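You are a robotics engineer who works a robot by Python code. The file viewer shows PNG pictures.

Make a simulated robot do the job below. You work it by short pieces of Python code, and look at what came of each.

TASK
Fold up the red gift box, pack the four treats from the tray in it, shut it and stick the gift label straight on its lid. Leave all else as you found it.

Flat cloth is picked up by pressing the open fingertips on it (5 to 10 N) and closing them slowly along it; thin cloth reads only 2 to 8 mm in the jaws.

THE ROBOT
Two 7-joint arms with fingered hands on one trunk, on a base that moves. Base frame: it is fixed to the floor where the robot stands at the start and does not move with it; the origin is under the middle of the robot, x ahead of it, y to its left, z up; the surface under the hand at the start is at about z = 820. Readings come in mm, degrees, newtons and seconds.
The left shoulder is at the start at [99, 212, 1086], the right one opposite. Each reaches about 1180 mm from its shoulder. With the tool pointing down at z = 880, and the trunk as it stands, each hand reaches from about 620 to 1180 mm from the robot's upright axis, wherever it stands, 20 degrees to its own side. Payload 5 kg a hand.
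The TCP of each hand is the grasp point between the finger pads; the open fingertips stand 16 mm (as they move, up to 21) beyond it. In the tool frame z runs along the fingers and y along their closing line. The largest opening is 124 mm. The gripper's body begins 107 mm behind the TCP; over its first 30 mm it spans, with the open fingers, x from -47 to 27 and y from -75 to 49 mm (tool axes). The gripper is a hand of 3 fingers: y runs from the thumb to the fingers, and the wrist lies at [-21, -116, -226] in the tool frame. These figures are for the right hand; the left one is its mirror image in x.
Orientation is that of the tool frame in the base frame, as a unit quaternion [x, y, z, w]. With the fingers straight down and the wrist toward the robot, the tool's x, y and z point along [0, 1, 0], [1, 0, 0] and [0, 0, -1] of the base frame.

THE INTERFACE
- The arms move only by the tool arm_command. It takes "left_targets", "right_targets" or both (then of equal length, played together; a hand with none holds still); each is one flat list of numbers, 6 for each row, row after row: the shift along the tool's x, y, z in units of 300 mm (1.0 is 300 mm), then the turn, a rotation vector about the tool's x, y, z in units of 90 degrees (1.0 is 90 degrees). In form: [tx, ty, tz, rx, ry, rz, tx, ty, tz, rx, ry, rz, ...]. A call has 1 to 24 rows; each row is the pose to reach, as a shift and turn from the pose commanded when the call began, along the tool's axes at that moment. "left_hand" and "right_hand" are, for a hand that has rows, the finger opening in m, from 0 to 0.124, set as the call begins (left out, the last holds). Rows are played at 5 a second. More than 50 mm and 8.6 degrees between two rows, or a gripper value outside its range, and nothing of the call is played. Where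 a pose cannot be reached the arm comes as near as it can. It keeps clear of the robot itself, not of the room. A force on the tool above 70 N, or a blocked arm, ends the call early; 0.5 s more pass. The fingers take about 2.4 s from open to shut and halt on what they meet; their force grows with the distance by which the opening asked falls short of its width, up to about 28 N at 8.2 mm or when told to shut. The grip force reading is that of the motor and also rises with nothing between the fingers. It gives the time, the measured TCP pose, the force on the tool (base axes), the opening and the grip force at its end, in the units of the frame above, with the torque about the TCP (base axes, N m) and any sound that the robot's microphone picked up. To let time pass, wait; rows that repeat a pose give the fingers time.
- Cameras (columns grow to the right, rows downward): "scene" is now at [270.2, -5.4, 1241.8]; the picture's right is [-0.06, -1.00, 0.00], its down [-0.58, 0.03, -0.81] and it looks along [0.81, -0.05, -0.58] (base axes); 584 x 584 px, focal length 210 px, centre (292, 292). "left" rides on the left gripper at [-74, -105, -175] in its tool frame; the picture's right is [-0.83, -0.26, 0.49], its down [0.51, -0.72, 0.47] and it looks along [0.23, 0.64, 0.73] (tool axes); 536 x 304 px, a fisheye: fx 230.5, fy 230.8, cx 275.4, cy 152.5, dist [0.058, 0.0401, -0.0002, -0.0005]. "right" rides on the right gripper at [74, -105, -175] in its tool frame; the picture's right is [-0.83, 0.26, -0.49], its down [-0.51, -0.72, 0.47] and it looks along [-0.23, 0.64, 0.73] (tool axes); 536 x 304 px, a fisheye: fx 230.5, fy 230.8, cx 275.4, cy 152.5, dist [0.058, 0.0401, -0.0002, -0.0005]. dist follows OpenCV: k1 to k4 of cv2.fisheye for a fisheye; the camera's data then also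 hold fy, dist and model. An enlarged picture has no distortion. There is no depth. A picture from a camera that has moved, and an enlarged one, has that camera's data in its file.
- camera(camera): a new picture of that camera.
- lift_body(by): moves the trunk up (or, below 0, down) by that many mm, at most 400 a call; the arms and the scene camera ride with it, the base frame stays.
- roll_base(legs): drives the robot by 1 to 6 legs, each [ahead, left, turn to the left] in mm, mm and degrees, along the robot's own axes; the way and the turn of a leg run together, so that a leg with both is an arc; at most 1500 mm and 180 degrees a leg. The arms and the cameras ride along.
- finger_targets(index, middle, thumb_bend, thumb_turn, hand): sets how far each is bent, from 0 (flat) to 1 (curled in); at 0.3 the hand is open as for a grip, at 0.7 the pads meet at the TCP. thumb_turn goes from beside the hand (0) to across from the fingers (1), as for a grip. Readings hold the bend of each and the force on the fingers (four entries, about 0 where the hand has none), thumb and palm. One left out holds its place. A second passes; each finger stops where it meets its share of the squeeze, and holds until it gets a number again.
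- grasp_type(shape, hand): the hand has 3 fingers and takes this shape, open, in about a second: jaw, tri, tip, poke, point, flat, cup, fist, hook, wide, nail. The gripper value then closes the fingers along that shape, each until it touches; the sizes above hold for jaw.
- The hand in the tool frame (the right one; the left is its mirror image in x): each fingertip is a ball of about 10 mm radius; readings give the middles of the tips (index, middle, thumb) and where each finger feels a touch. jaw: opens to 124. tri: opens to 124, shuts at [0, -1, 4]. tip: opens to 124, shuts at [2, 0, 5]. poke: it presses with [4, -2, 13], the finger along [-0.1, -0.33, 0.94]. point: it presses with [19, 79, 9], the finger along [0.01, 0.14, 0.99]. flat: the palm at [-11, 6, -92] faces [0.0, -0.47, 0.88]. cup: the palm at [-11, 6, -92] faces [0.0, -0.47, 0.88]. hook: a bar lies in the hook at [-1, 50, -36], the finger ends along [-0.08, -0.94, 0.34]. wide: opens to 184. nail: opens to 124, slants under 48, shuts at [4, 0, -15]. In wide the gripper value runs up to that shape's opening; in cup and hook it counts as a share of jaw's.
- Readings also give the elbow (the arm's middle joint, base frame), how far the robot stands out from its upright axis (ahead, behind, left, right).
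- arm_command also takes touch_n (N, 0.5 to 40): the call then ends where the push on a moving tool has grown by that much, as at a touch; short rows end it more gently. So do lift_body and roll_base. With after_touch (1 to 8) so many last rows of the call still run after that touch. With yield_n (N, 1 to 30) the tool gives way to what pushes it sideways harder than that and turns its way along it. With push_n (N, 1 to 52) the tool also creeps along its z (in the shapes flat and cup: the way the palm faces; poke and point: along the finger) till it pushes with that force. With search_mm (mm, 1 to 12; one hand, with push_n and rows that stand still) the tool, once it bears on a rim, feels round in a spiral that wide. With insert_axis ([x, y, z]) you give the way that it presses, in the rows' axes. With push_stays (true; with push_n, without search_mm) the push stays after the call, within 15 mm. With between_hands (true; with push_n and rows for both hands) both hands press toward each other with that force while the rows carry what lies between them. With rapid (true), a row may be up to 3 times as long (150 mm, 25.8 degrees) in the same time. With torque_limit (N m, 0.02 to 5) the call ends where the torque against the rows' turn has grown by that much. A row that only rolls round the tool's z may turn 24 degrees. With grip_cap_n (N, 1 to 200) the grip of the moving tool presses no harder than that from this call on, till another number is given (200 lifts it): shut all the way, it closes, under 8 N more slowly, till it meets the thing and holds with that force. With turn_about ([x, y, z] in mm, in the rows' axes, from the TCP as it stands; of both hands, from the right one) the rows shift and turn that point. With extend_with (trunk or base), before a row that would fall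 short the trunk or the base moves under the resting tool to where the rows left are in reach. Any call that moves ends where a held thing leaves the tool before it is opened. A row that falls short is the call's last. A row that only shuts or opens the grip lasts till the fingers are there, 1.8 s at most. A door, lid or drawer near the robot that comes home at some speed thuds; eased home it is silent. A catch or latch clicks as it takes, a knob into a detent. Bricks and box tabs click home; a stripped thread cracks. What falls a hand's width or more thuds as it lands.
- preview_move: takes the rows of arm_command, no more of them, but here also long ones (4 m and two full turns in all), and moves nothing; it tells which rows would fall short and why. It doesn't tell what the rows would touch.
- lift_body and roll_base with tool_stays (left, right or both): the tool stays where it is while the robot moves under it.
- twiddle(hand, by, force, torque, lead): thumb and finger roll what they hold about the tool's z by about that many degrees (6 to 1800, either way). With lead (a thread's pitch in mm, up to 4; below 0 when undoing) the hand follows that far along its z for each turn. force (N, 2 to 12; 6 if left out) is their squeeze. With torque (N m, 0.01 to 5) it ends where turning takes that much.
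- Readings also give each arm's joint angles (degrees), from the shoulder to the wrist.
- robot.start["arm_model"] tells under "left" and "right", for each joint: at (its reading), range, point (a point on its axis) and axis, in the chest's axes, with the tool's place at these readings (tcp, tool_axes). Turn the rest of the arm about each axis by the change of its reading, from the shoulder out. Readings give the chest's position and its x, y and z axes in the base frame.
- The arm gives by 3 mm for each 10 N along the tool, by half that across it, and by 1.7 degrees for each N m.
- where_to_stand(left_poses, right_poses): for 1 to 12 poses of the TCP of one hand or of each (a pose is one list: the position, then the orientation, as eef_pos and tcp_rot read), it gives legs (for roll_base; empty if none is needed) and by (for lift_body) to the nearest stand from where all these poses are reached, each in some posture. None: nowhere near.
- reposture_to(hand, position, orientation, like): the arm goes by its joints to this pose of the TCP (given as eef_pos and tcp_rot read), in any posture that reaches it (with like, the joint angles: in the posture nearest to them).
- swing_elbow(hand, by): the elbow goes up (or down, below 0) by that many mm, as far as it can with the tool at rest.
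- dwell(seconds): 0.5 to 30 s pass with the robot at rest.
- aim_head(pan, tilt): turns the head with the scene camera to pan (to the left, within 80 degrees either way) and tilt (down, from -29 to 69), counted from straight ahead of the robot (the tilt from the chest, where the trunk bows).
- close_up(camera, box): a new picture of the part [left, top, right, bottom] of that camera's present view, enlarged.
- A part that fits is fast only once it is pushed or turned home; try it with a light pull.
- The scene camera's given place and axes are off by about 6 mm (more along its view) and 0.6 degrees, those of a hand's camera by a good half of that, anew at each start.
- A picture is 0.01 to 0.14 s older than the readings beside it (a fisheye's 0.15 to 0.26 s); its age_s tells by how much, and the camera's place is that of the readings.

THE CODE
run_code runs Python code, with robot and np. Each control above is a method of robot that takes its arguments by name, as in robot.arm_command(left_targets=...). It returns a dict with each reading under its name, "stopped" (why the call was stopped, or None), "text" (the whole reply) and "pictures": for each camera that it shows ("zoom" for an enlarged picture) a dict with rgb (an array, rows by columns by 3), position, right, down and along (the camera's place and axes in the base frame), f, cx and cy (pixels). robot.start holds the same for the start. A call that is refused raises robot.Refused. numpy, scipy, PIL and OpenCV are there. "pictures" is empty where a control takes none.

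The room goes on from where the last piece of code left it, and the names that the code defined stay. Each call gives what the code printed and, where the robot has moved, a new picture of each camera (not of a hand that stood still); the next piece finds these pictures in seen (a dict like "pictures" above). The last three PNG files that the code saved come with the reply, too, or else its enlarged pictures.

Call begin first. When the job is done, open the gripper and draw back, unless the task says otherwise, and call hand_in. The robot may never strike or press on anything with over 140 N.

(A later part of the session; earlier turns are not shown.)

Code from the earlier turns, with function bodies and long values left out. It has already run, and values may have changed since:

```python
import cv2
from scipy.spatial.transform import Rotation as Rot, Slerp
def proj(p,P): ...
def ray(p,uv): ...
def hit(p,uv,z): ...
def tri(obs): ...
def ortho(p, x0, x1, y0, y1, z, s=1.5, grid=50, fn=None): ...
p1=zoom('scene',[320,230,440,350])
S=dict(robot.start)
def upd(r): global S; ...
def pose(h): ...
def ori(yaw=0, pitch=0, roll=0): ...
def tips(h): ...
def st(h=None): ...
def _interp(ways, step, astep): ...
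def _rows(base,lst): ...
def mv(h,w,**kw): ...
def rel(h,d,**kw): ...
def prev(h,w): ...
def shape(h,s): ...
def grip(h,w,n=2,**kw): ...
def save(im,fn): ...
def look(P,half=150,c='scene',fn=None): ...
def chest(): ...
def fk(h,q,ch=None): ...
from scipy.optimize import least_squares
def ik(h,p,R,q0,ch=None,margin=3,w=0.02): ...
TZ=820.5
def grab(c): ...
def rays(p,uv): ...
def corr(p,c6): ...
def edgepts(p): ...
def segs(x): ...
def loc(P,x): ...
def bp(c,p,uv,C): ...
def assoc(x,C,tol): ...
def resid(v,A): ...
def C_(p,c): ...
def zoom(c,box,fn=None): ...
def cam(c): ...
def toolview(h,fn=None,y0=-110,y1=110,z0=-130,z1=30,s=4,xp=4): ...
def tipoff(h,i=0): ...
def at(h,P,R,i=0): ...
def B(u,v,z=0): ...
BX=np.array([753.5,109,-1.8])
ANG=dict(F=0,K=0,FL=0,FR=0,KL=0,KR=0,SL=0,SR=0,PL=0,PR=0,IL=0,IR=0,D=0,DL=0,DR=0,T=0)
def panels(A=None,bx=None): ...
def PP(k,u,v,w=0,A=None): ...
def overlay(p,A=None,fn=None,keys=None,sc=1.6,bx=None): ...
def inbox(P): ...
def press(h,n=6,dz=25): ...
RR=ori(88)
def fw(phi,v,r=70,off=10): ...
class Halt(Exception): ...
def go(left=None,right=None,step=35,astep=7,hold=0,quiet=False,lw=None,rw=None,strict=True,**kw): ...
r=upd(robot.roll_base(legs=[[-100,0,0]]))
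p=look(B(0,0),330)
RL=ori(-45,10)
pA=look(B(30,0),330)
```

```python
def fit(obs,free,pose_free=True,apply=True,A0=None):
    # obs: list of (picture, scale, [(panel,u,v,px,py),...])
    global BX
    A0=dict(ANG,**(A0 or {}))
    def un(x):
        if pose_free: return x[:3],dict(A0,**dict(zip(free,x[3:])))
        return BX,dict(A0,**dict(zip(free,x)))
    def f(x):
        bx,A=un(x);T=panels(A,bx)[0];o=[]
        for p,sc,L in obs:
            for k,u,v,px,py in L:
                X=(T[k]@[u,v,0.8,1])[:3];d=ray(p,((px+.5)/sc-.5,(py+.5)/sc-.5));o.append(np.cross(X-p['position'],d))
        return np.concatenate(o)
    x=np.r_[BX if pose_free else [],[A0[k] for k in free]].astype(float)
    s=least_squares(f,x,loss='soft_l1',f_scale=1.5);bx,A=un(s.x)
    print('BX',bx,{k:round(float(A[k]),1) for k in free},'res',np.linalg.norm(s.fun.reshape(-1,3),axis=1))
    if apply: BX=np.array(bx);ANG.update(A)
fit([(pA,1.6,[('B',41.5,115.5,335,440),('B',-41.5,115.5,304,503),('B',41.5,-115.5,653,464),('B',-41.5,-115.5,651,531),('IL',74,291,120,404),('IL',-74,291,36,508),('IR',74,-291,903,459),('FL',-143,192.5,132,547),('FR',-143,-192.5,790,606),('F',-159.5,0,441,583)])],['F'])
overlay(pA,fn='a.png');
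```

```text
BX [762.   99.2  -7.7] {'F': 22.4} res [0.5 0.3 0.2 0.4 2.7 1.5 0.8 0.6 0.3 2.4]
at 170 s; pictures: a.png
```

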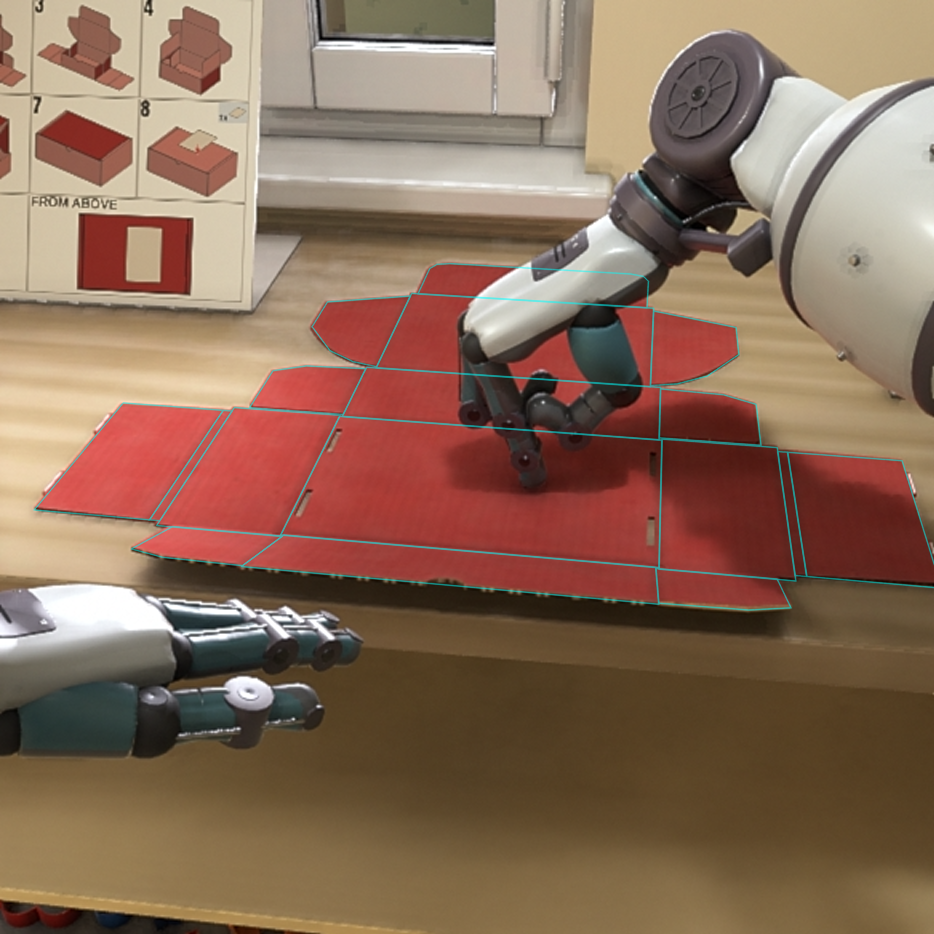

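```python
def oriB(yaw=0,pitch=0,roll=0): return ori(yaw+BX[2],pitch,roll)
rel('right',(0,0,50),quiet=True)
shape('right','jaw')
RR=oriB(90);RL=oriB(-35,10)
go(left=[at('left',B(-195,25,14),RL,1)],right=[(B(-5,0,32),RR)],hold=2)
press('right',18);print(inbox(tips('right')))
go(left=[at('left',fw(a,25,66),RL,1) for a in range(18,79,10)],step=7,hold=3)
print(inbox(tips('left')));st('right')
overlay(look(B(0,0),260),{'F':78},fn='a.png');
```

```text
OFF right 6.2 0.1
left pos [473.9 219.5 797.7] z [0.13, -0.12, -0.98] y [0.72, -0.67, 0.17] F [0.0, -0.5, 0.2] w 0.0 ff [0.1, 0.1, 0.0, 0.1, 0.1, 0.0]
right pos [756.5 100.5 852.9] z [0.0, 0.0, -1.0] y [0.13, 0.99, 0.0] F [0.8, -0.1, 1.0] w 118.0 ff [0.0, 0.0, 0.0, 0.0, 0.0, 0.0]
STOPPED stopped in row 9 (right hand): the force on the tool changed by as much as was asked; the commanded pose now l
right pos [758.6 100.1 835.5] z [0.02, 0.03, -1.0] y [0.13, 0.99, 0.03] F [-0.6, -1.6, 16.6] w 118.5 ff [0.0, 14.2, 0.1, 0.0, 3.9, 0.0]
tip in box frame [-11.1  70.3  13.2]
[[-11.1  70.3  13.2]
 [ 11.7  72.   12.5]
 [ -3.3 -72.8  11. ]]
left pos [566.  205.9 848.5] z [0.13, -0.12, -0.98] y [0.72, -0.67, 0.17] F [-1.8, -0.3, -1.4] w 0.0 ff [0.0, 2.5, 0.0, 0.0, 0.1, 0.0]
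[[-126.8    2.1   77.8]
 [ -97.7   19.4   75.7]
 [-190.7    4.1   96.6]]
right pos [758.2  99.8 835.6] z [0.01, 0.02, -1.0] y [0.13, 0.99, 0.02] F [1.5, -3.9, 17.2] w 114.3 ff [0.0, 12.6, 0.1, 0.0, 5.1, 0.0]
at 183 s; pictures: scene, right, left, a.png
```

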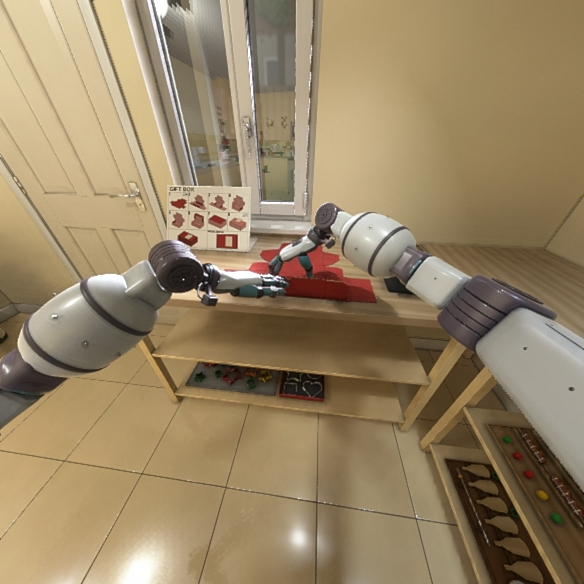

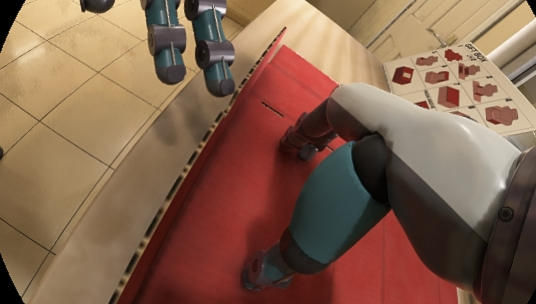

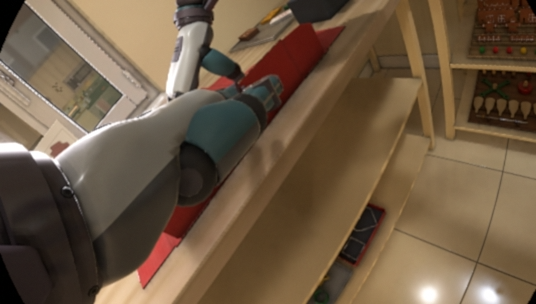

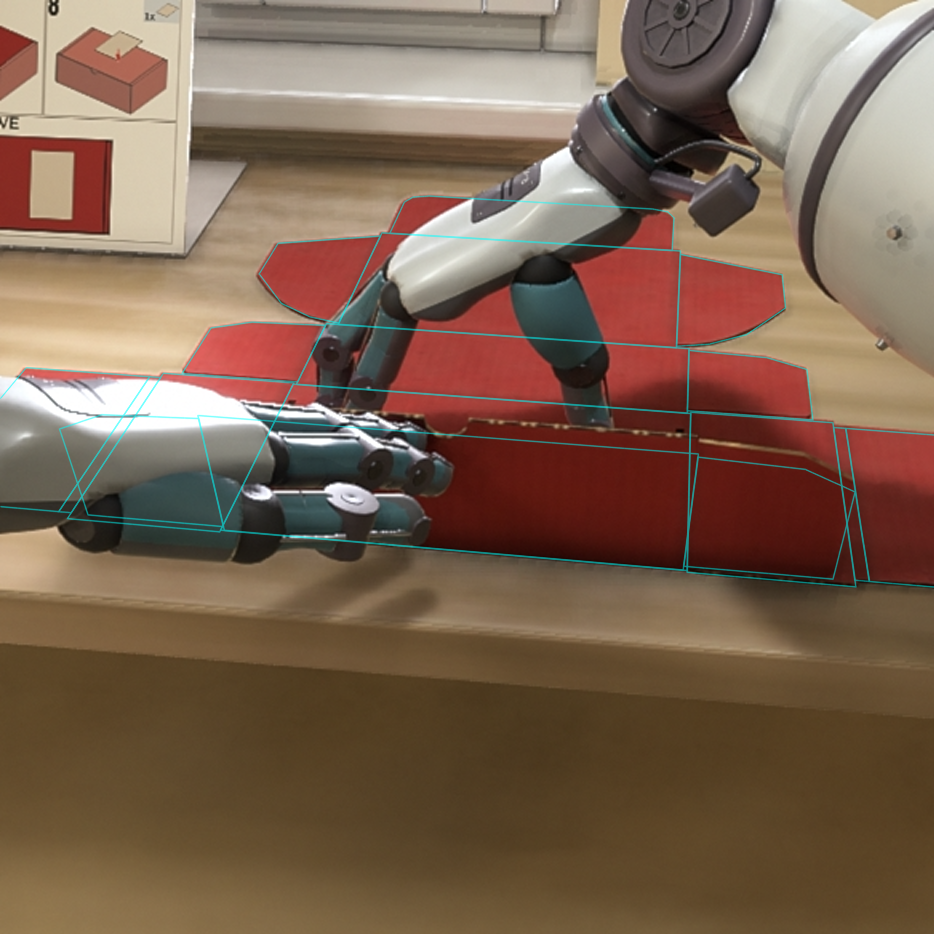

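```python
for i in range(4):
    r=upd(robot.dwell(seconds=0.5));print(S['left_fingertips'],S['left_bend'],S['left_eef_pos'],S['left_ft_force'],S['left_finger forces'])
print(r['text'])
```

```text
[[-15.6, 118.4, -29.7], [15.9, 124.9, -17.6], [-51.1, 69.3, -57.5]] [0.0, 0.02, 0.71, 0.0] [564.5, 206.6, 847.6] [-2.5, 0.9, -1.3] [0.1, 2.6, 0.0, 0.0, 0.0, 0.0]
[[-15.6, 118.4, -29.7], [16.9, 131.0, -22.9], [-51.1, 69.3, -57.5]] [0.0, 0.0, 0.71, 0.0] [564.6, 206.7, 847.3] [-2.0, 0.1, -1.3] [0.1, 2.6, 0.0, 0.0, 0.0, 0.0]
[[-15.6, 118.4, -29.7], [14.7, 132.2, -29.6], [-51.1, 69.3, -57.5]] [0.0, 0.0, 0.71, 0.0] [564.6, 206.5, 847.4] [-2.4, 0.6, -0.8] [0.0, 2.6, 0.1, 0.0, 0.0, 0.1]
[[-15.6, 118.4, -29.7], [15.2, 133.0, -26.4], [-51.1, 69.3, -57.5]] [0.0, 0.0, 0.71, 0.0] [564.7, 206.6, 848.0] [-2.2, 0.4, -0.2] [0.0, 2.7, 0.0, 0.0, 0.1, 0.1]
time: 187.3
left_eef_pos: [564.7, 206.6, 848.0]
left_tcp_rot: [0.912, 0.4, 0.035, 0.08]
left_ft_force: [-2.2, 0.4, -0.2]
left_mean force: [-2.46, 0.54, -0.71]
left_wrist_torque: [-0.07, -0.1, -0.06]
left_gripper_width: 0.0
left_gripper_force: 0.1
left_shape: flat
left_bend: [0.0, 0.0, 0.71, 0.0]
left_finger forces: [0.0, 2.7, 0.0, 0.0, 0.1, 0.1]
left_fingertips: [[-15.6, 118.4, -29.7], [15.2, 133.0, -26.4], [-51.1, 69.3, -57.5]]
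left_touch: [-, [21.3, 144.4, -25.2], -]
left_joint angles: [83.5, 45.8, -41.6, 117.1, 60.7, -68.6, 11.4]
left_elbow: [204.1, 635.6, 875.4]
right_eef_pos: [758.2, 100.0, 835.6]
right_tcp_rot: [0.065, 0.998, 0.012, 0.006]
right_ft_force: [1.2, -2.8, 17.6]
right_mean force: [1.33, -2.94, 17.68]
right_still pressing with: 18
right_wrist_torque: [0.51, -0.18, -0.03]
right_gripper_width: 114.3
right_gripper_force: 0.0
right_shape: jaw
right_bend: [0.3, 0.3, 0.37, 0.97]
right_finger forces: [0.0, 12.5, 0.0, 0.0, 4.9, 0.1]
right_fingertips: [[7.7, 69.8, 3.9], [-15.8, 71.8, 4.6], [0.7, -68.9, 1.9]]
right_touch: [-, [-10.9, 74.3, 15.2], [4.2, -75.1, 12.4]]
right_joint angles: [113.2, 19.7, -67.5, 58.1, 98.7, -72.6, -50.5]
right_elbow: [383.6, -243.5, 1003.3]
trunk travel left (down, up): [-280.0, 283.0]
robot x, y, heading: [-168.5, 97.5, 0.3]
stands out: [990.0, 298.0, 633.0, 437.0]
chest position: [-90.4, 99.4, 1103.2]
chest axes: [[0.8111, 0.0003, -0.5849], [-0.0003, 1.0, 0.0002], [0.5849, 0.0, 0.8111]]
head pan, tilt: [0.0, 34.9]
at 187 s; pictures: scene
```

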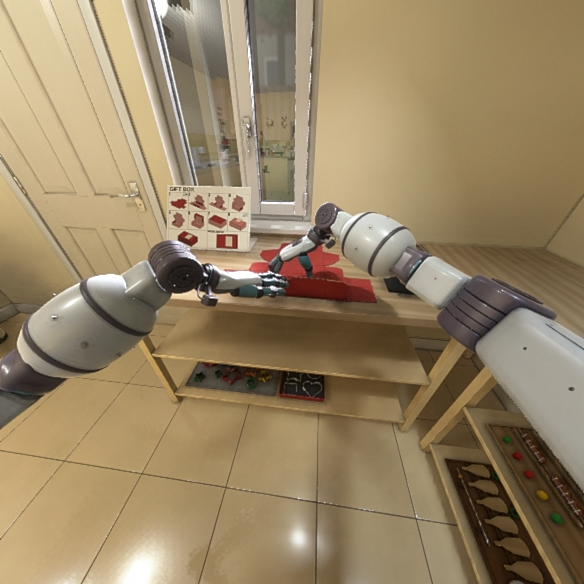

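```python
MF=np.array([15,131,-24.])
def ato(P,R,off): return (np.array(P,float)-R.apply(off),R)
go(left=[ato(fw(a,25,68,16),RL,MF) for a in (90,98,106,113)],step=4,hold=3)
print(S['left_touch'],inbox(tips('left')[1]))
pA=look(B(0,0),260);overlay(pA,{'F':113},fn='a.png')
go(left=[ato(fw(a,25,68,16),RL,MF) for a in (100,85,65)],step=6,hold=3)
pB=look(B(0,0),260);overlay(pB,{'F':90},fn='b.png');
```

```text
left pos [596.6 206.3 843.3] z [0.13, -0.12, -0.98] y [0.72, -0.67, 0.18] F [-2.9, 0.9, -1.1] w 0.0 ff [0.0, 2.8, 0.1, 0.0, 0.0, 0.0]
[None, [21.5, 139.1, -19.7], None] [-69.3  26.6  64.9]
left pos [545.6 212.8 829.7] z [0.12, -0.11, -0.99] y [0.73, -0.67, 0.16] F [0.2, -0.6, 0.3] w 0.0 ff [0.0, 0.1, 0.1, 0.0, 0.0, 0.0]
at 198 s; pictures: scene, right, left, a.png, b.png
```

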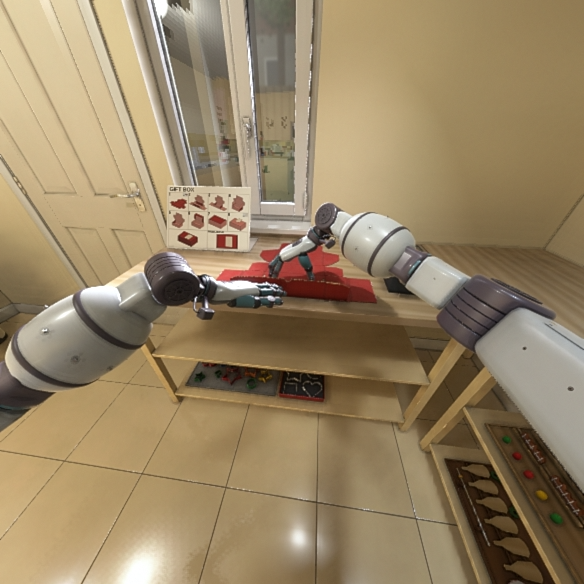

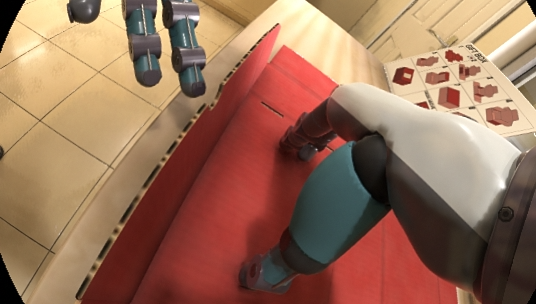

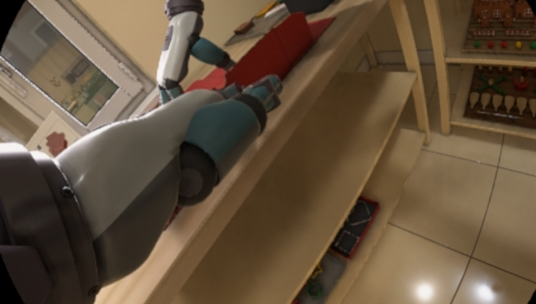

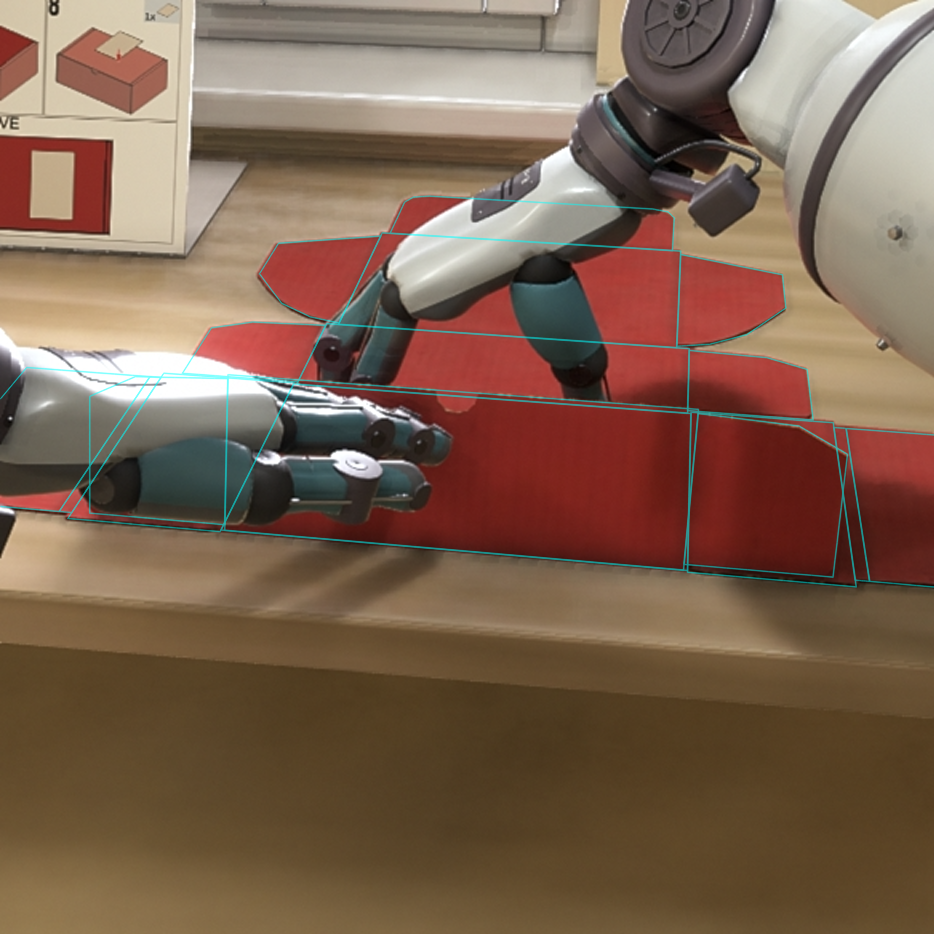

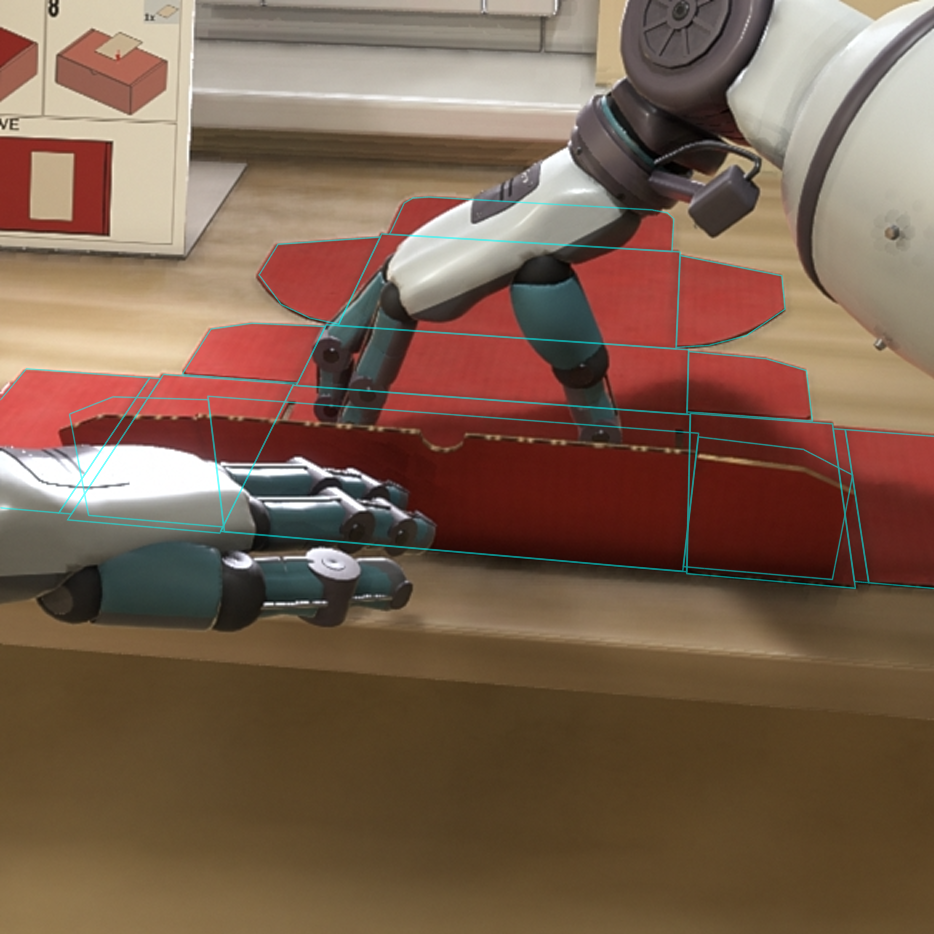

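```python
go(left=[ato(fw(a,25,68,16),RL,MF) for a in (80,95,106,116,126)],step=5,hold=5)
print(S['left_touch'],inbox(tips('left')[1]),S.get('left_mean force'));st('right')
pA=look(B(0,0),260);overlay(pA,{'F':126},fn='a.png')
go(left=[ato(fw(a,25,68,16),RL,MF) for a in (112,100,85,65)],step=6,hold=3)
pB=look(B(0,0),260);overlay(pB,{'F':90},fn='b.png');
```

```text
left pos [613.  205.5 843.1] z [0.14, -0.12, -0.98] y [0.72, -0.67, 0.19] F [-0.5, -0.2, 2.7] w 0.0 ff [0.0, 3.0, 0.0, 0.0, 0.0, 0.0]
[None, [20.9, 139.8, -22.0], None] [-49.4  26.1  71.1] [-2.56, -0.04, 0.54]
right pos [757.   99.8 836.3] z [0.01, 0.02, -1.0] y [0.13, 0.99, 0.02] F [0.6, -2.4, 17.5] w 111.0 ff [0.1, 13.4, 0.0, 0.0, 4.2, 0.0]
left pos [540.5 212.2 840.7] z [0.19, -0.16, -0.97] y [0.71, -0.66, 0.25] F [-6.9, 4.7, 16.3] w 0.0 ff [0.0, 18.2, 0.1, 0.0, 0.1, 0.0]
  OFF left 10.9 4.5
at 210 s; pictures: scene, left, a.png, b.png
```

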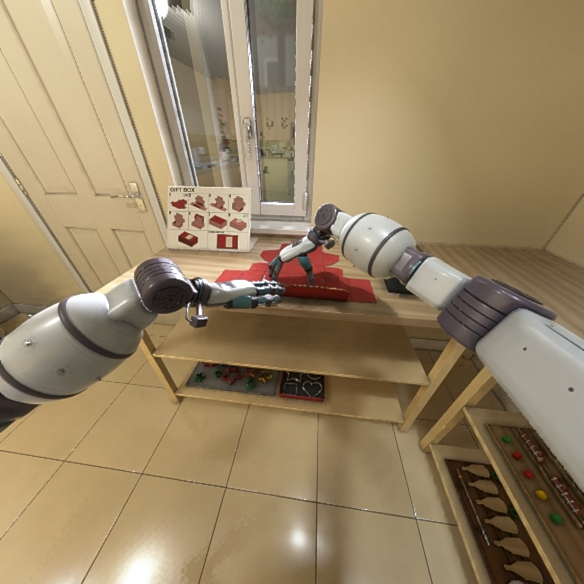

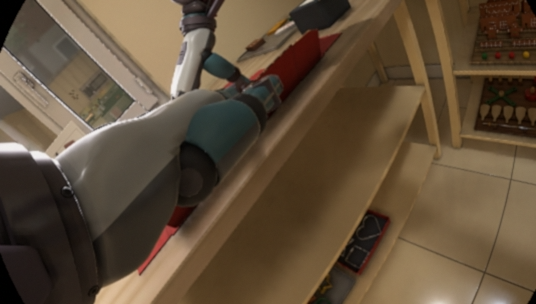

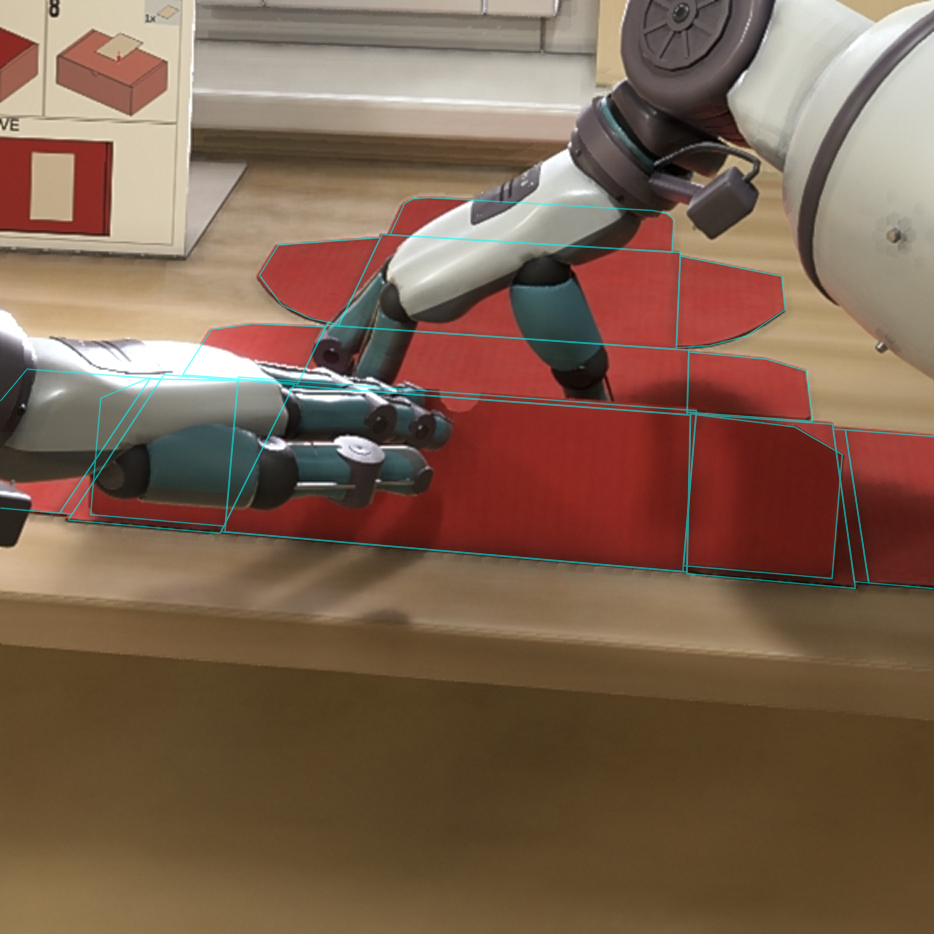

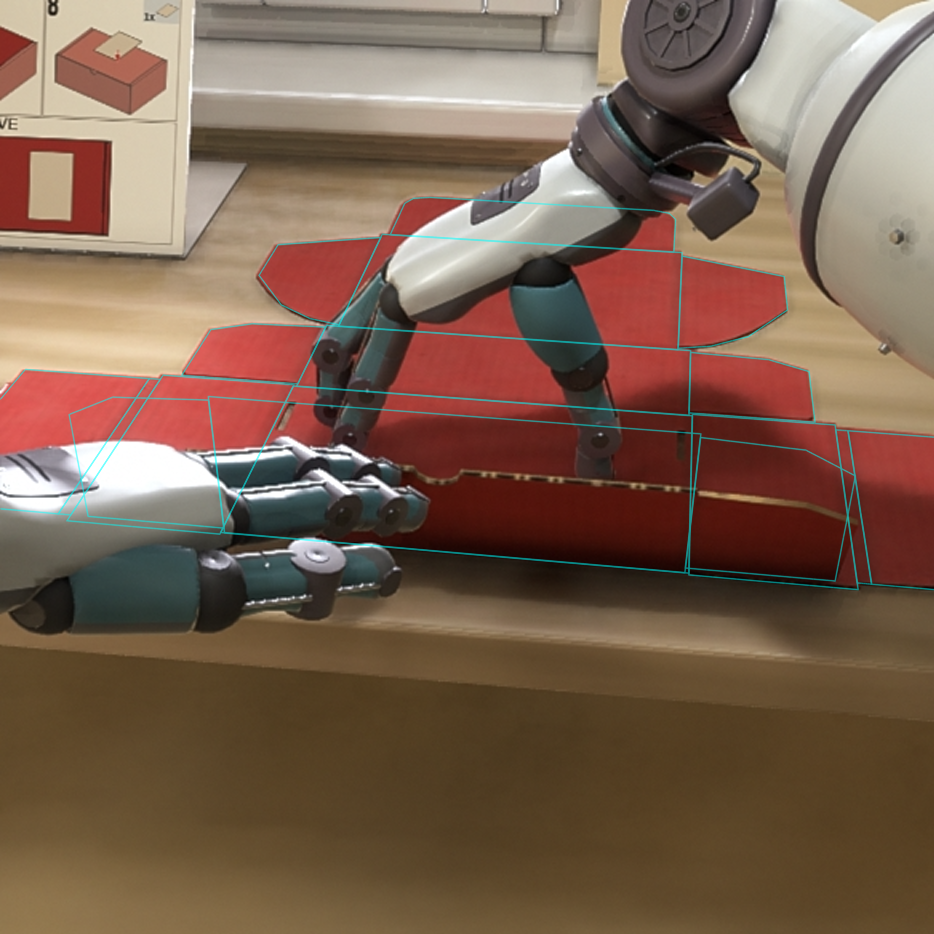

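```python
print(S['left_touch'],inbox(tips('left')))
go(left=(pose('left')[0]+[-10,0,40],RL),step=6,hold=3)
pB=look(B(0,0),260);overlay(pB,{'F':90},fn='b.png');
```

```text
[None, [19.7, 140.3, -21.3], None] [[-156.1    7.4   78.4]
 [-129.2   24.9   74.1]
 [-221.2    9.5   92.6]]
left pos [537.  210.9 870.9] z [0.05, -0.07, -1.0] y [0.74, -0.67, 0.08] F [-0.6, 0.5, 0.6] w 0.0 ff [0.0, 0.0, 0.1, 0.0, 0.0, 0.0]
  OFF left 11.8 5.4
at 214 s; pictures: scene, left, b.png
```

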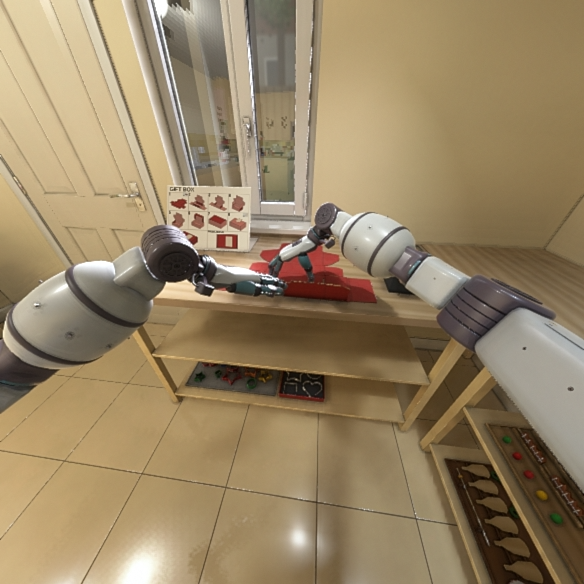

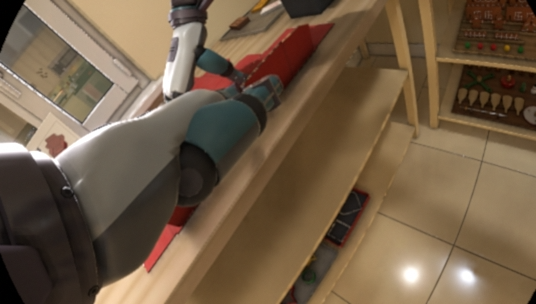

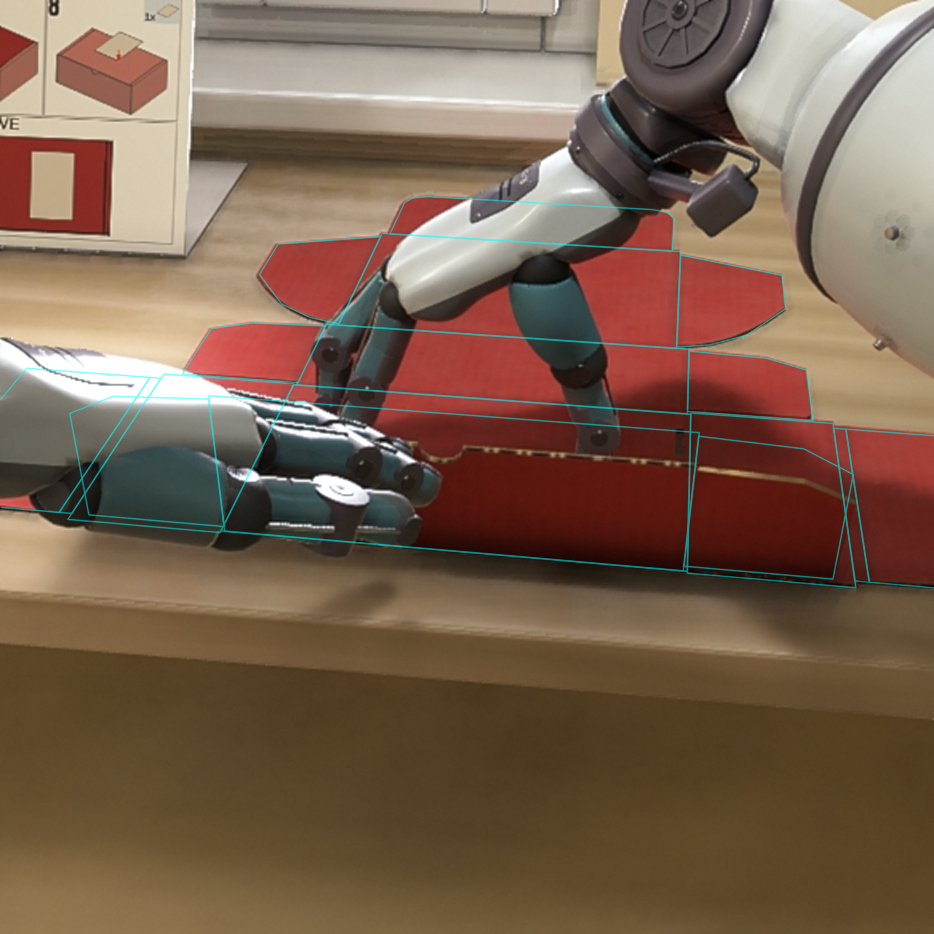

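```python
CMD={}
def basepose(h):
    loaded=max(S[h+'_finger forces'])>1.0 or np.linalg.norm(S[h+'_ft_force'])>3
    if loaded and h in CMD and np.linalg.norm(CMD[h][0]-pose(h)[0])<20: return CMD[h]
    return pose(h)
def _interp(ways,step,astep):
    cur={h:basepose(h) for h in ways};out={h:[] for h in ways}
    n=len(next(iter(ways.values())))
    for i in range(n):
        k=1
        for h in ways:
            p,R=ways[h][i];p=np.array(p,float)
            k=max(k,int(np.ceil(np.linalg.norm(p-cur[h][0])/step-1e-6)),int(np.ceil(np.degrees((cur[h][1].inv()*R).magnitude())/astep-1e-6)))
        for h in ways:
            p,R=ways[h][i];p=np.array(p,float);rv=(cur[h][1].inv()*R).as_rotvec()
            for j in range(1,k+1):
                out[h].append((cur[h][0]+(p-cur[h][0])*j/k,cur[h][1]*Rot.from_rotvec(rv*j/k)))
            cur[h]=(p,R)
    return out
def go(left=None,right=None,step=35,astep=7,hold=0,quiet=False,lw=None,rw=None,strict=True,**kw):
    ways={}
    for h,w in (('left',left),('right',right)):
        if w is None: continue
        if isinstance(w,tuple): w=[w]
        ways[h]=[(np.array(p,float),R if R is not None else basepose(h)[1]) for p,R in w]
    out=_interp(ways,step,astep)
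    for h in out: out[h]+= [out[h][-1]]*hold
    base={h:basepose(h) for h in ways};n=len(next(iter(out.values())))
    r=None
    for i in range(0,n,24):
        a=dict(kw)
        for h in out:
            a[h+'_targets']=_rows(base[h],out[h][i:i+24]);base[h]=out[h][i:i+24][-1]
        if lw is not None: a['left_hand']=lw/1000
        if rw is not None: a['right_hand']=rw/1000
        r=upd(robot.arm_command(**a))
        for ln in r['text'].split('\n'):
            if any(w in ln.lower() for w in ('sound','heard','click','short','thud','note')): print('  >>',ln)
        if r['stopped']:
            if not (quiet and 'touch_n' in kw): print('STOPPED',r['stopped'][:110])
            break
        if 'out of reach' in r['text']: break
    bad=False
    for h in ways:
        if r['stopped'] or 'push_n' in kw or 'yield_n' in kw or 'out of reach' in r['text']: CMD.pop(h,None)
        else: CMD[h]=out[h][-1]
        e=np.linalg.norm(pose(h)[0]-out[h][-1][0]);ea=np.degrees((pose(h)[1].inv()*out[h][-1][1]).magnitude())
        if not quiet: st(h)
        if (e>5 or ea>3) and not r['stopped'] and 'push_n' not in kw: print('  OFF',h,round(e,1),round(ea,1))
        if e>14 and not r['stopped'] and 'push_n' not in kw and 'yield_n' not in kw: bad=True
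    if strict and (bad or 'out of reach' in r['text'] or (r['stopped'] and 'touch_n' not in kw)): raise Halt('move fell short')
    return r
def rel(h,d,**kw):
    p,R=basepose(h);return mv(h,(p+np.array(d,float),R),**kw)
go(left=[ato(B(-150,25,100),RL,MF),ato(B(-145,25,52),RL,MF)],step=15,hold=1,quiet=True)
go(left=[ato(fw(a,25,56,13),RL,MF) for a in (72,85,95,106,116,127)],step=5,hold=4)
print(S['left_touch'],inbox(tips('left')[1]),S.get('left_mean force'));st('right')
pA=look(B(0,0),260);overlay(pA,{'F':126},fn='a.png')
go(left=[ato(B(-80,25,58),RL,MF),ato(B(-130,25,58),RL,MF)],step=6,hold=3)
pB=look(B(0,0),260);overlay(pB,{'F':90},fn='b.png');
```

```text
left pos [607.4 204.3 829. ] z [0.14, -0.13, -0.98] y [0.72, -0.67, 0.19] F [-1.9, 0.0, 1.7] w 0.0 ff [0.0, 2.3, 0.1, 0.1, 0.1, 0.1]
[None, [20.7, 143.3, -23.4], None] [-56.8  22.9  59.3] [-1.96, -0.45, 2.0]
right pos [756.5 100.1 836.8] z [0.02, 0.02, -1.0] y [0.14, 0.99, 0.02] F [0.1, -1.1, 18.3] w 111.7 ff [0.0, 12.6, 0.0, 0.0, 5.5, 0.0]
left pos [532.3 214.3 832.6] z [0.13, -0.12, -0.98] y [0.72, -0.67, 0.18] F [-0.3, 0.4, 0.0] w 0.0 ff [0.1, 0.0, 0.0, 0.1, 0.1, 0.0]
at 229 s; pictures: scene, left, a.png, b.png
```

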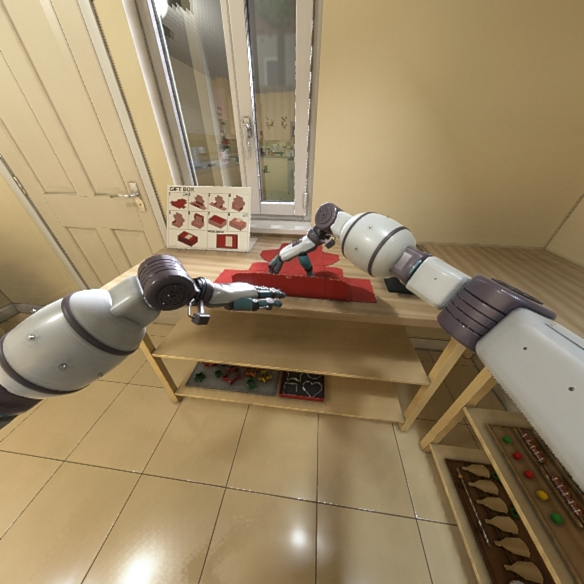

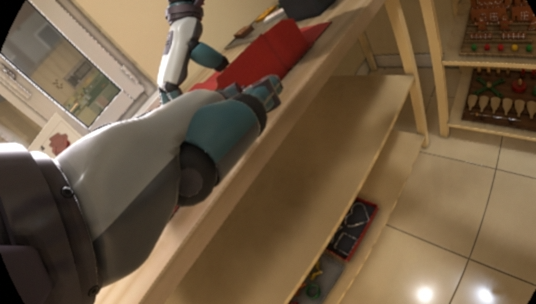

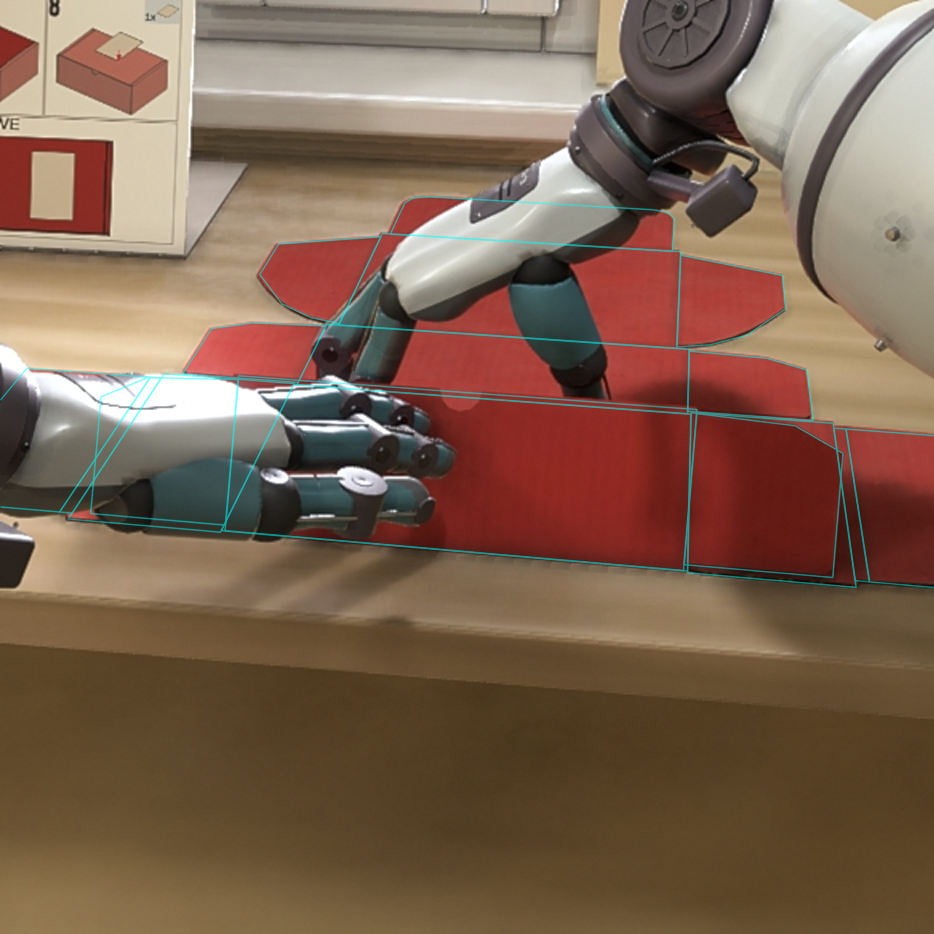

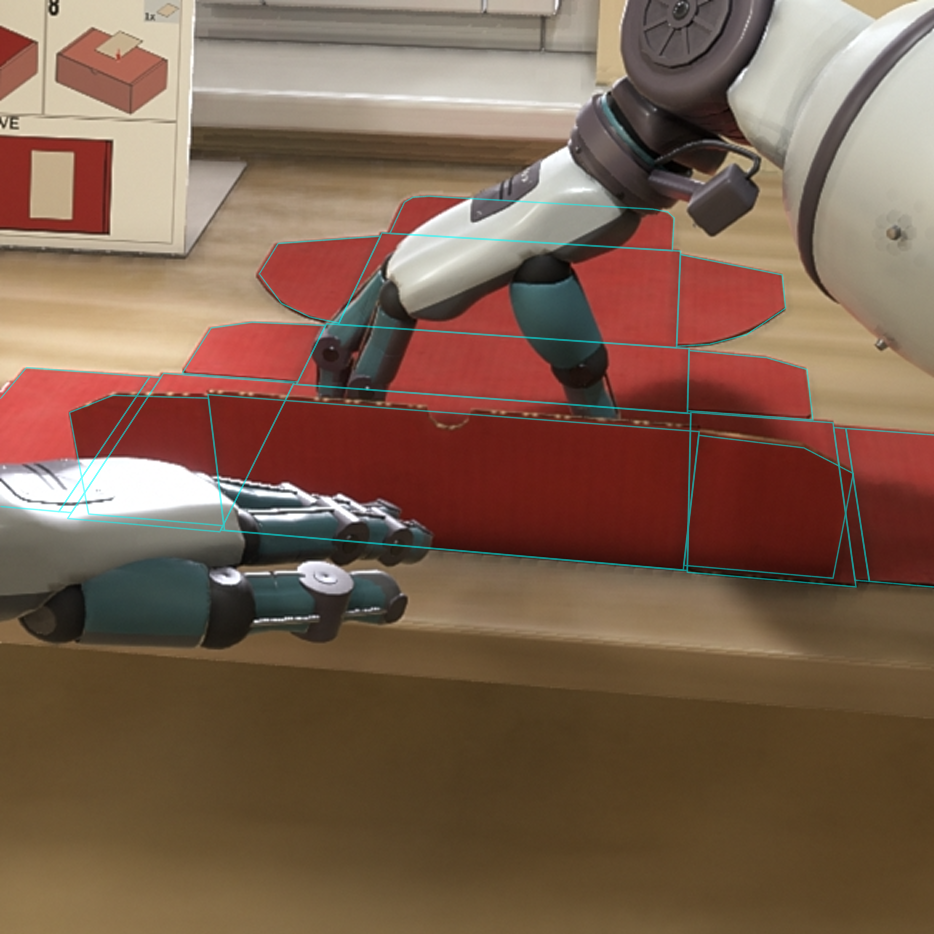

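```python
ANG['F']=91
go(left=(pose('left')[0]+[-20,80,130],RL),right=(pose('right')[0]+[0,0,130],RR),quiet=True)
FT=np.array([0,0.79,0.613]);FT/=np.linalg.norm(FT);NT=np.cross([1,0,0],FT)
def flatR(h,az,slope,roll=0):
    # fingers point along azimuth az (box frame, deg), sloping down by slope; roll>0 raises the thumb side
    a=np.radians(az+BX[2]);g=np.radians(slope)
    d=np.array([np.cos(a)*np.cos(g),np.sin(a)*np.cos(g),-np.sin(g)])
    x=np.array([-np.sin(a),np.cos(a),0]);n=np.cross(x,d)
    R=Rot.from_matrix(np.stack([x,d,n],1)@np.stack([[1,0,0],FT,NT],1).T)
    return Rot.from_rotvec(d*np.radians(roll)*(1 if h=='right' else -1))*R
MFR=np.array([-16,130,-24.]);IFR=np.array([16,116,-26.])
def kw_(phi,v,r=125,off=12): return PP('K',78+r,v,-off,{'K':phi})
print(flatR('right',90,38).as_matrix().round(2),flatR('right',100,20,30).apply([1,0,0]).round(2))
keysR=[ato(B(205,-210,13),flatR('right',80,22,0),MFR),ato(B(205,-95,13),flatR('right',80,22,0),MFR),ato(kw_(45,-95),flatR('right',95,15,20),MFR),ato(kw_(90,-95),flatR('right',100,15,40),MFR),ato(kw_(130,-95),flatR('right',100,20,50),MFR)]
keysL=[(B(-79,0,52),oriB(0)),(B(-85,0,150),oriB(0)),(B(0,250,15),oriB(0))]
cp,cR=chest()
for rx,ry in ((0,50),(60,50),(100,0),(100,60)):
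    ch=(cp+[rx+168,ry-97,0],cR);print('robot',rx,ry)
    for h,ks in (('right',keysR),('left',keysL)):
        q=S[h+'_joint angles']
        for p,R in ks:
            q,e1,e2=ik(h,p,R,q,ch);pts=fk(h,q,ch)[2];print('  ',h,q,round(e1),round(e2),'elbow',pts[3],'wrist',pts[5])
```

```text
OFF right 13.0 1.5
[[-1.   0.1 -0. ]
 [ 0.1  1.  -0. ]
 [ 0.  -0.  -1. ]] [-0.9  0.1  0.5]
robot 0 50
   right [ 97.5  46.3 -54.7  66.6 113.9 -68.7 -66.3] 0 0 elbow [ 416.7 -485.8  939.9] wrist [ 853.7 -415.5  960.4]
   right [ 99.1  40.  -57.8  70.  108.8 -62.7 -58. ] 0 0 elbow [ 450.6 -444.4  931.9] wrist [ 869.  -301.6  960.4]
   right [103.4  34.8 -55.   57.6 122.1 -83.1 -55.5] 0 0 elbow [ 483.3 -409.4  950.7] wrist [ 916.2 -323.6  989.9]
   right [102.8  42.3 -56.5  73.6 130.5 -85.2 -31.3] 0 0 elbow [ 449.  -460.3  960.4] wrist [ 860.4 -312.4 1032. ]
   right [100.2  50.8 -58.8  91.2 131.2 -79.2 -15.7] 0 0 elbow [ 399.2 -511.7  964. ] wrist [ 778.  -293.3 1035.2]
   left [  91.6   34.3  -48.8  125.1   40.8 -103.1   55.1] 0 0 elbow [449.2 510.5 877.3] wrist [ 571.8  146.4 1098.1]
   left [ 100.1   31.5  -44.5  124.3   48.8 -111.4   55.5] 0 0 elbow [487.1 491.6 928.6] wrist [ 565.8  147.2 1196.1]
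   left [ 84.3  52.  -37.7 108.   51.3 -80.8  30.6] 0 0 elbow [348.5 626.7 903. ] wrist [ 683.5  383.6 1061.1]
robot 60 50
   right [ 94.   54.2 -56.   79.7 116.  -63.7 -62.5] 0 0 elbow [ 426.2 -530.8  945.3] wrist [ 853.7 -415.5  960.4]
   right [ 96.6  47.2 -59.7  83.  109.2 -57.9 -52.8] 0 0 elbow [ 469.2 -490.5  934.4] wrist [ 869.  -301.6  960.4]
   right [ 99.7  42.9 -56.5  73.  124.9 -77.  -50.9] 0 0 elbow [ 498.7 -464.1  942.9] wrist [ 916.2 -323.6  989.9]
   right [100.6  49.5 -58.2  86.1 133.3 -79.4 -28.9] 0 0 elbow [ 467.1 -504.5  963.3] wrist [ 860.4 -312.4 1032. ]
   right [ 99.1  57.3 -60.7 101.7 133.3 -73.8 -14.3] 0 0 elbow [ 419.2 -546.2  976. ] wrist [ 778.  -293.3 1035.2]
   left [  89.7   35.4  -48.5  133.5   41.2 -107.9   59.8] 0 0 elbow [498.2 518.  868.2] wrist [ 571.8  146.4 1098.1]
   left [ 103.6   35.5  -48.7  132.4   54.6 -112.    64.9] 0 0 elbow [540.5 519.2 956.7] wrist [ 565.8  147.2 1196.1]
   left [ 86.3  61.5 -45.  117.3  54.8 -76.5  38.7] 0 0 elbow [365.9 671.5 949. ] wrist [ 683.5  383.6 1061.1]
robot 100 0
   right [ 93.3  57.  -59.   90.4 114.2 -57.1 -55.8] 0 0 elbow [ 448.6 -594.8  950.2] wrist [ 853.7 -415.5  960.4]
   right [ 96.7  48.7 -63.2  92.2 105.5 -52.3 -44.7] 0 0 elbow [ 501.9 -548.5  937.2] wrist [ 869.  -301.6  960.4]
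   right [ 98.3  44.8 -58.5  83.5 124.1 -70.  -45.4] 0 0 elbow [ 525.6 -526.1  938.3] wrist [ 916.2 -323.6  989.9]
   right [100.   50.6 -60.   95.3 132.3 -72.3 -24.4] 0 0 elbow [ 500.  -560.2  961.7] wrist [ 860.4 -312.4 1032. ]
   right [ 99.5  57.3 -62.9 109.7 131.2 -67.   -9.3] 0 0 elbow [ 459.9 -595.9  976.5] wrist [ 778.  -293.3 1035.2]
   left [  86.1   43.   -44.3  140.4   45.  -106.8   60.3] 0 0 elbow [495.4 520.8 873.7] wrist [ 571.8  146.4 1098.1]
   left [ 100.7   42.6  -43.8  139.2   59.2 -112.    65.1] 0 0 elbow [542.  518.3 955.1] wrist [ 565.8  147.2 1196.1]
   left [ 78.1  69.5 -37.8 121.   58.5 -72.6  36.4] 0 0 elbow [344.4 653.3 968.4] wrist [ 683.5  383.6 1061.1]
robot 100 60
   right [ 92.6  59.8 -57.7  86.6 118.6 -60.6 -62.1] 0 0 elbow [ 431.1 -548.5  958.3] wrist [ 853.7 -415.5  960.4]
   right [ 95.7  52.5 -61.5  90.3 110.5 -54.9 -51.1] 0 0 elbow [ 478.9 -510.9  944.5] wrist [ 869.  -301.6  960.4]
   right [ 98.3  48.5 -58.2  81.1 127.3 -73.7 -49.8] 0 0 elbow [ 507.1 -488.5  948.2] wrist [ 916.2 -323.6  989.9]
   right [ 99.9  54.8 -59.8  93.2 135.6 -76.3 -28.8] 0 0 elbow [ 475.5 -523.7  973. ] wrist [ 860.4 -312.4 1032. ]
   right [ 98.8  62.4 -62.3 107.9 135.2 -71.  -14.9] 0 0 elbow [ 427.1 -559.8  990.1] wrist [ 778.  -293.3 1035.2]
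   left [  89.1   34.2  -49.3  138.4   40.8 -112.    63.6] 0 0 elbow [539.7 519.3 860.9] wrist [ 571.8  146.4 1098.1]
   left [ 107.9   36.8  -53.4  137.2   58.5 -112.    72.6] 0 0 elbow [584.3 536.5 985.3] wrist [ 565.8  147.2 1196.1]
   left [ 91.4  67.  -53.4 123.5  55.8 -73.7  45.2] 0 0 elbow [384.9 702.1 985.8] wrist [ 683.5  383.6 1061.1]
at 233 s; pictures: scene, right, left
```

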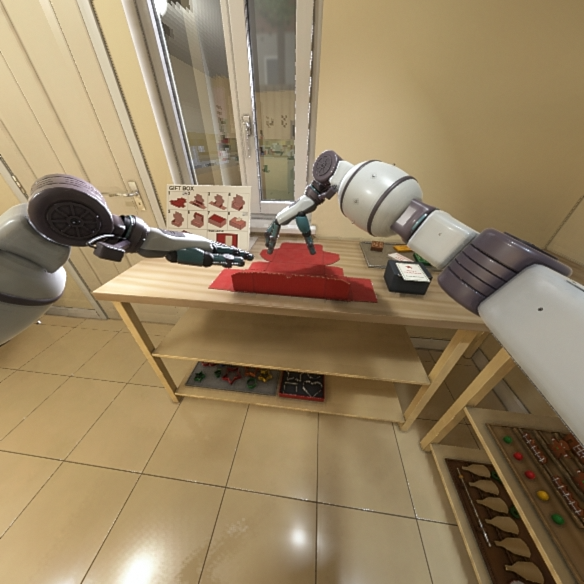

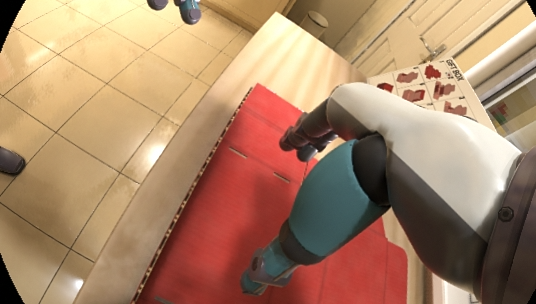

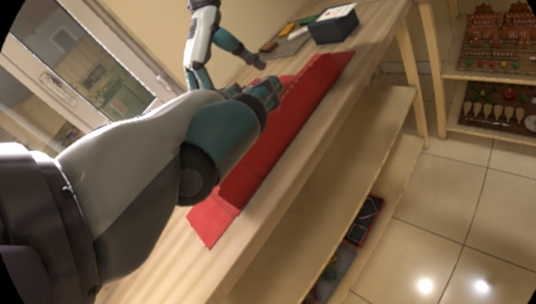

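```python
pC=look([1100,480,930],260);save(cv2.resize(pC['rgb'],None,fx=1.5,fy=1.5,interpolation=cv2.INTER_CUBIC),'a.png')
pD=look([770,-310,860],130);save(cv2.resize(pD['rgb'],None,fx=1.5,fy=1.5,interpolation=cv2.INTER_CUBIC),'b.png')
p1c=C_(p1,'scene');save(cv2.resize(p1c['rgb'],None,fx=1.5,fy=1.5,interpolation=cv2.INTER_CUBIC),'c.png')
```

```text
at 233 s; pictures: a.png, b.png, c.png
```

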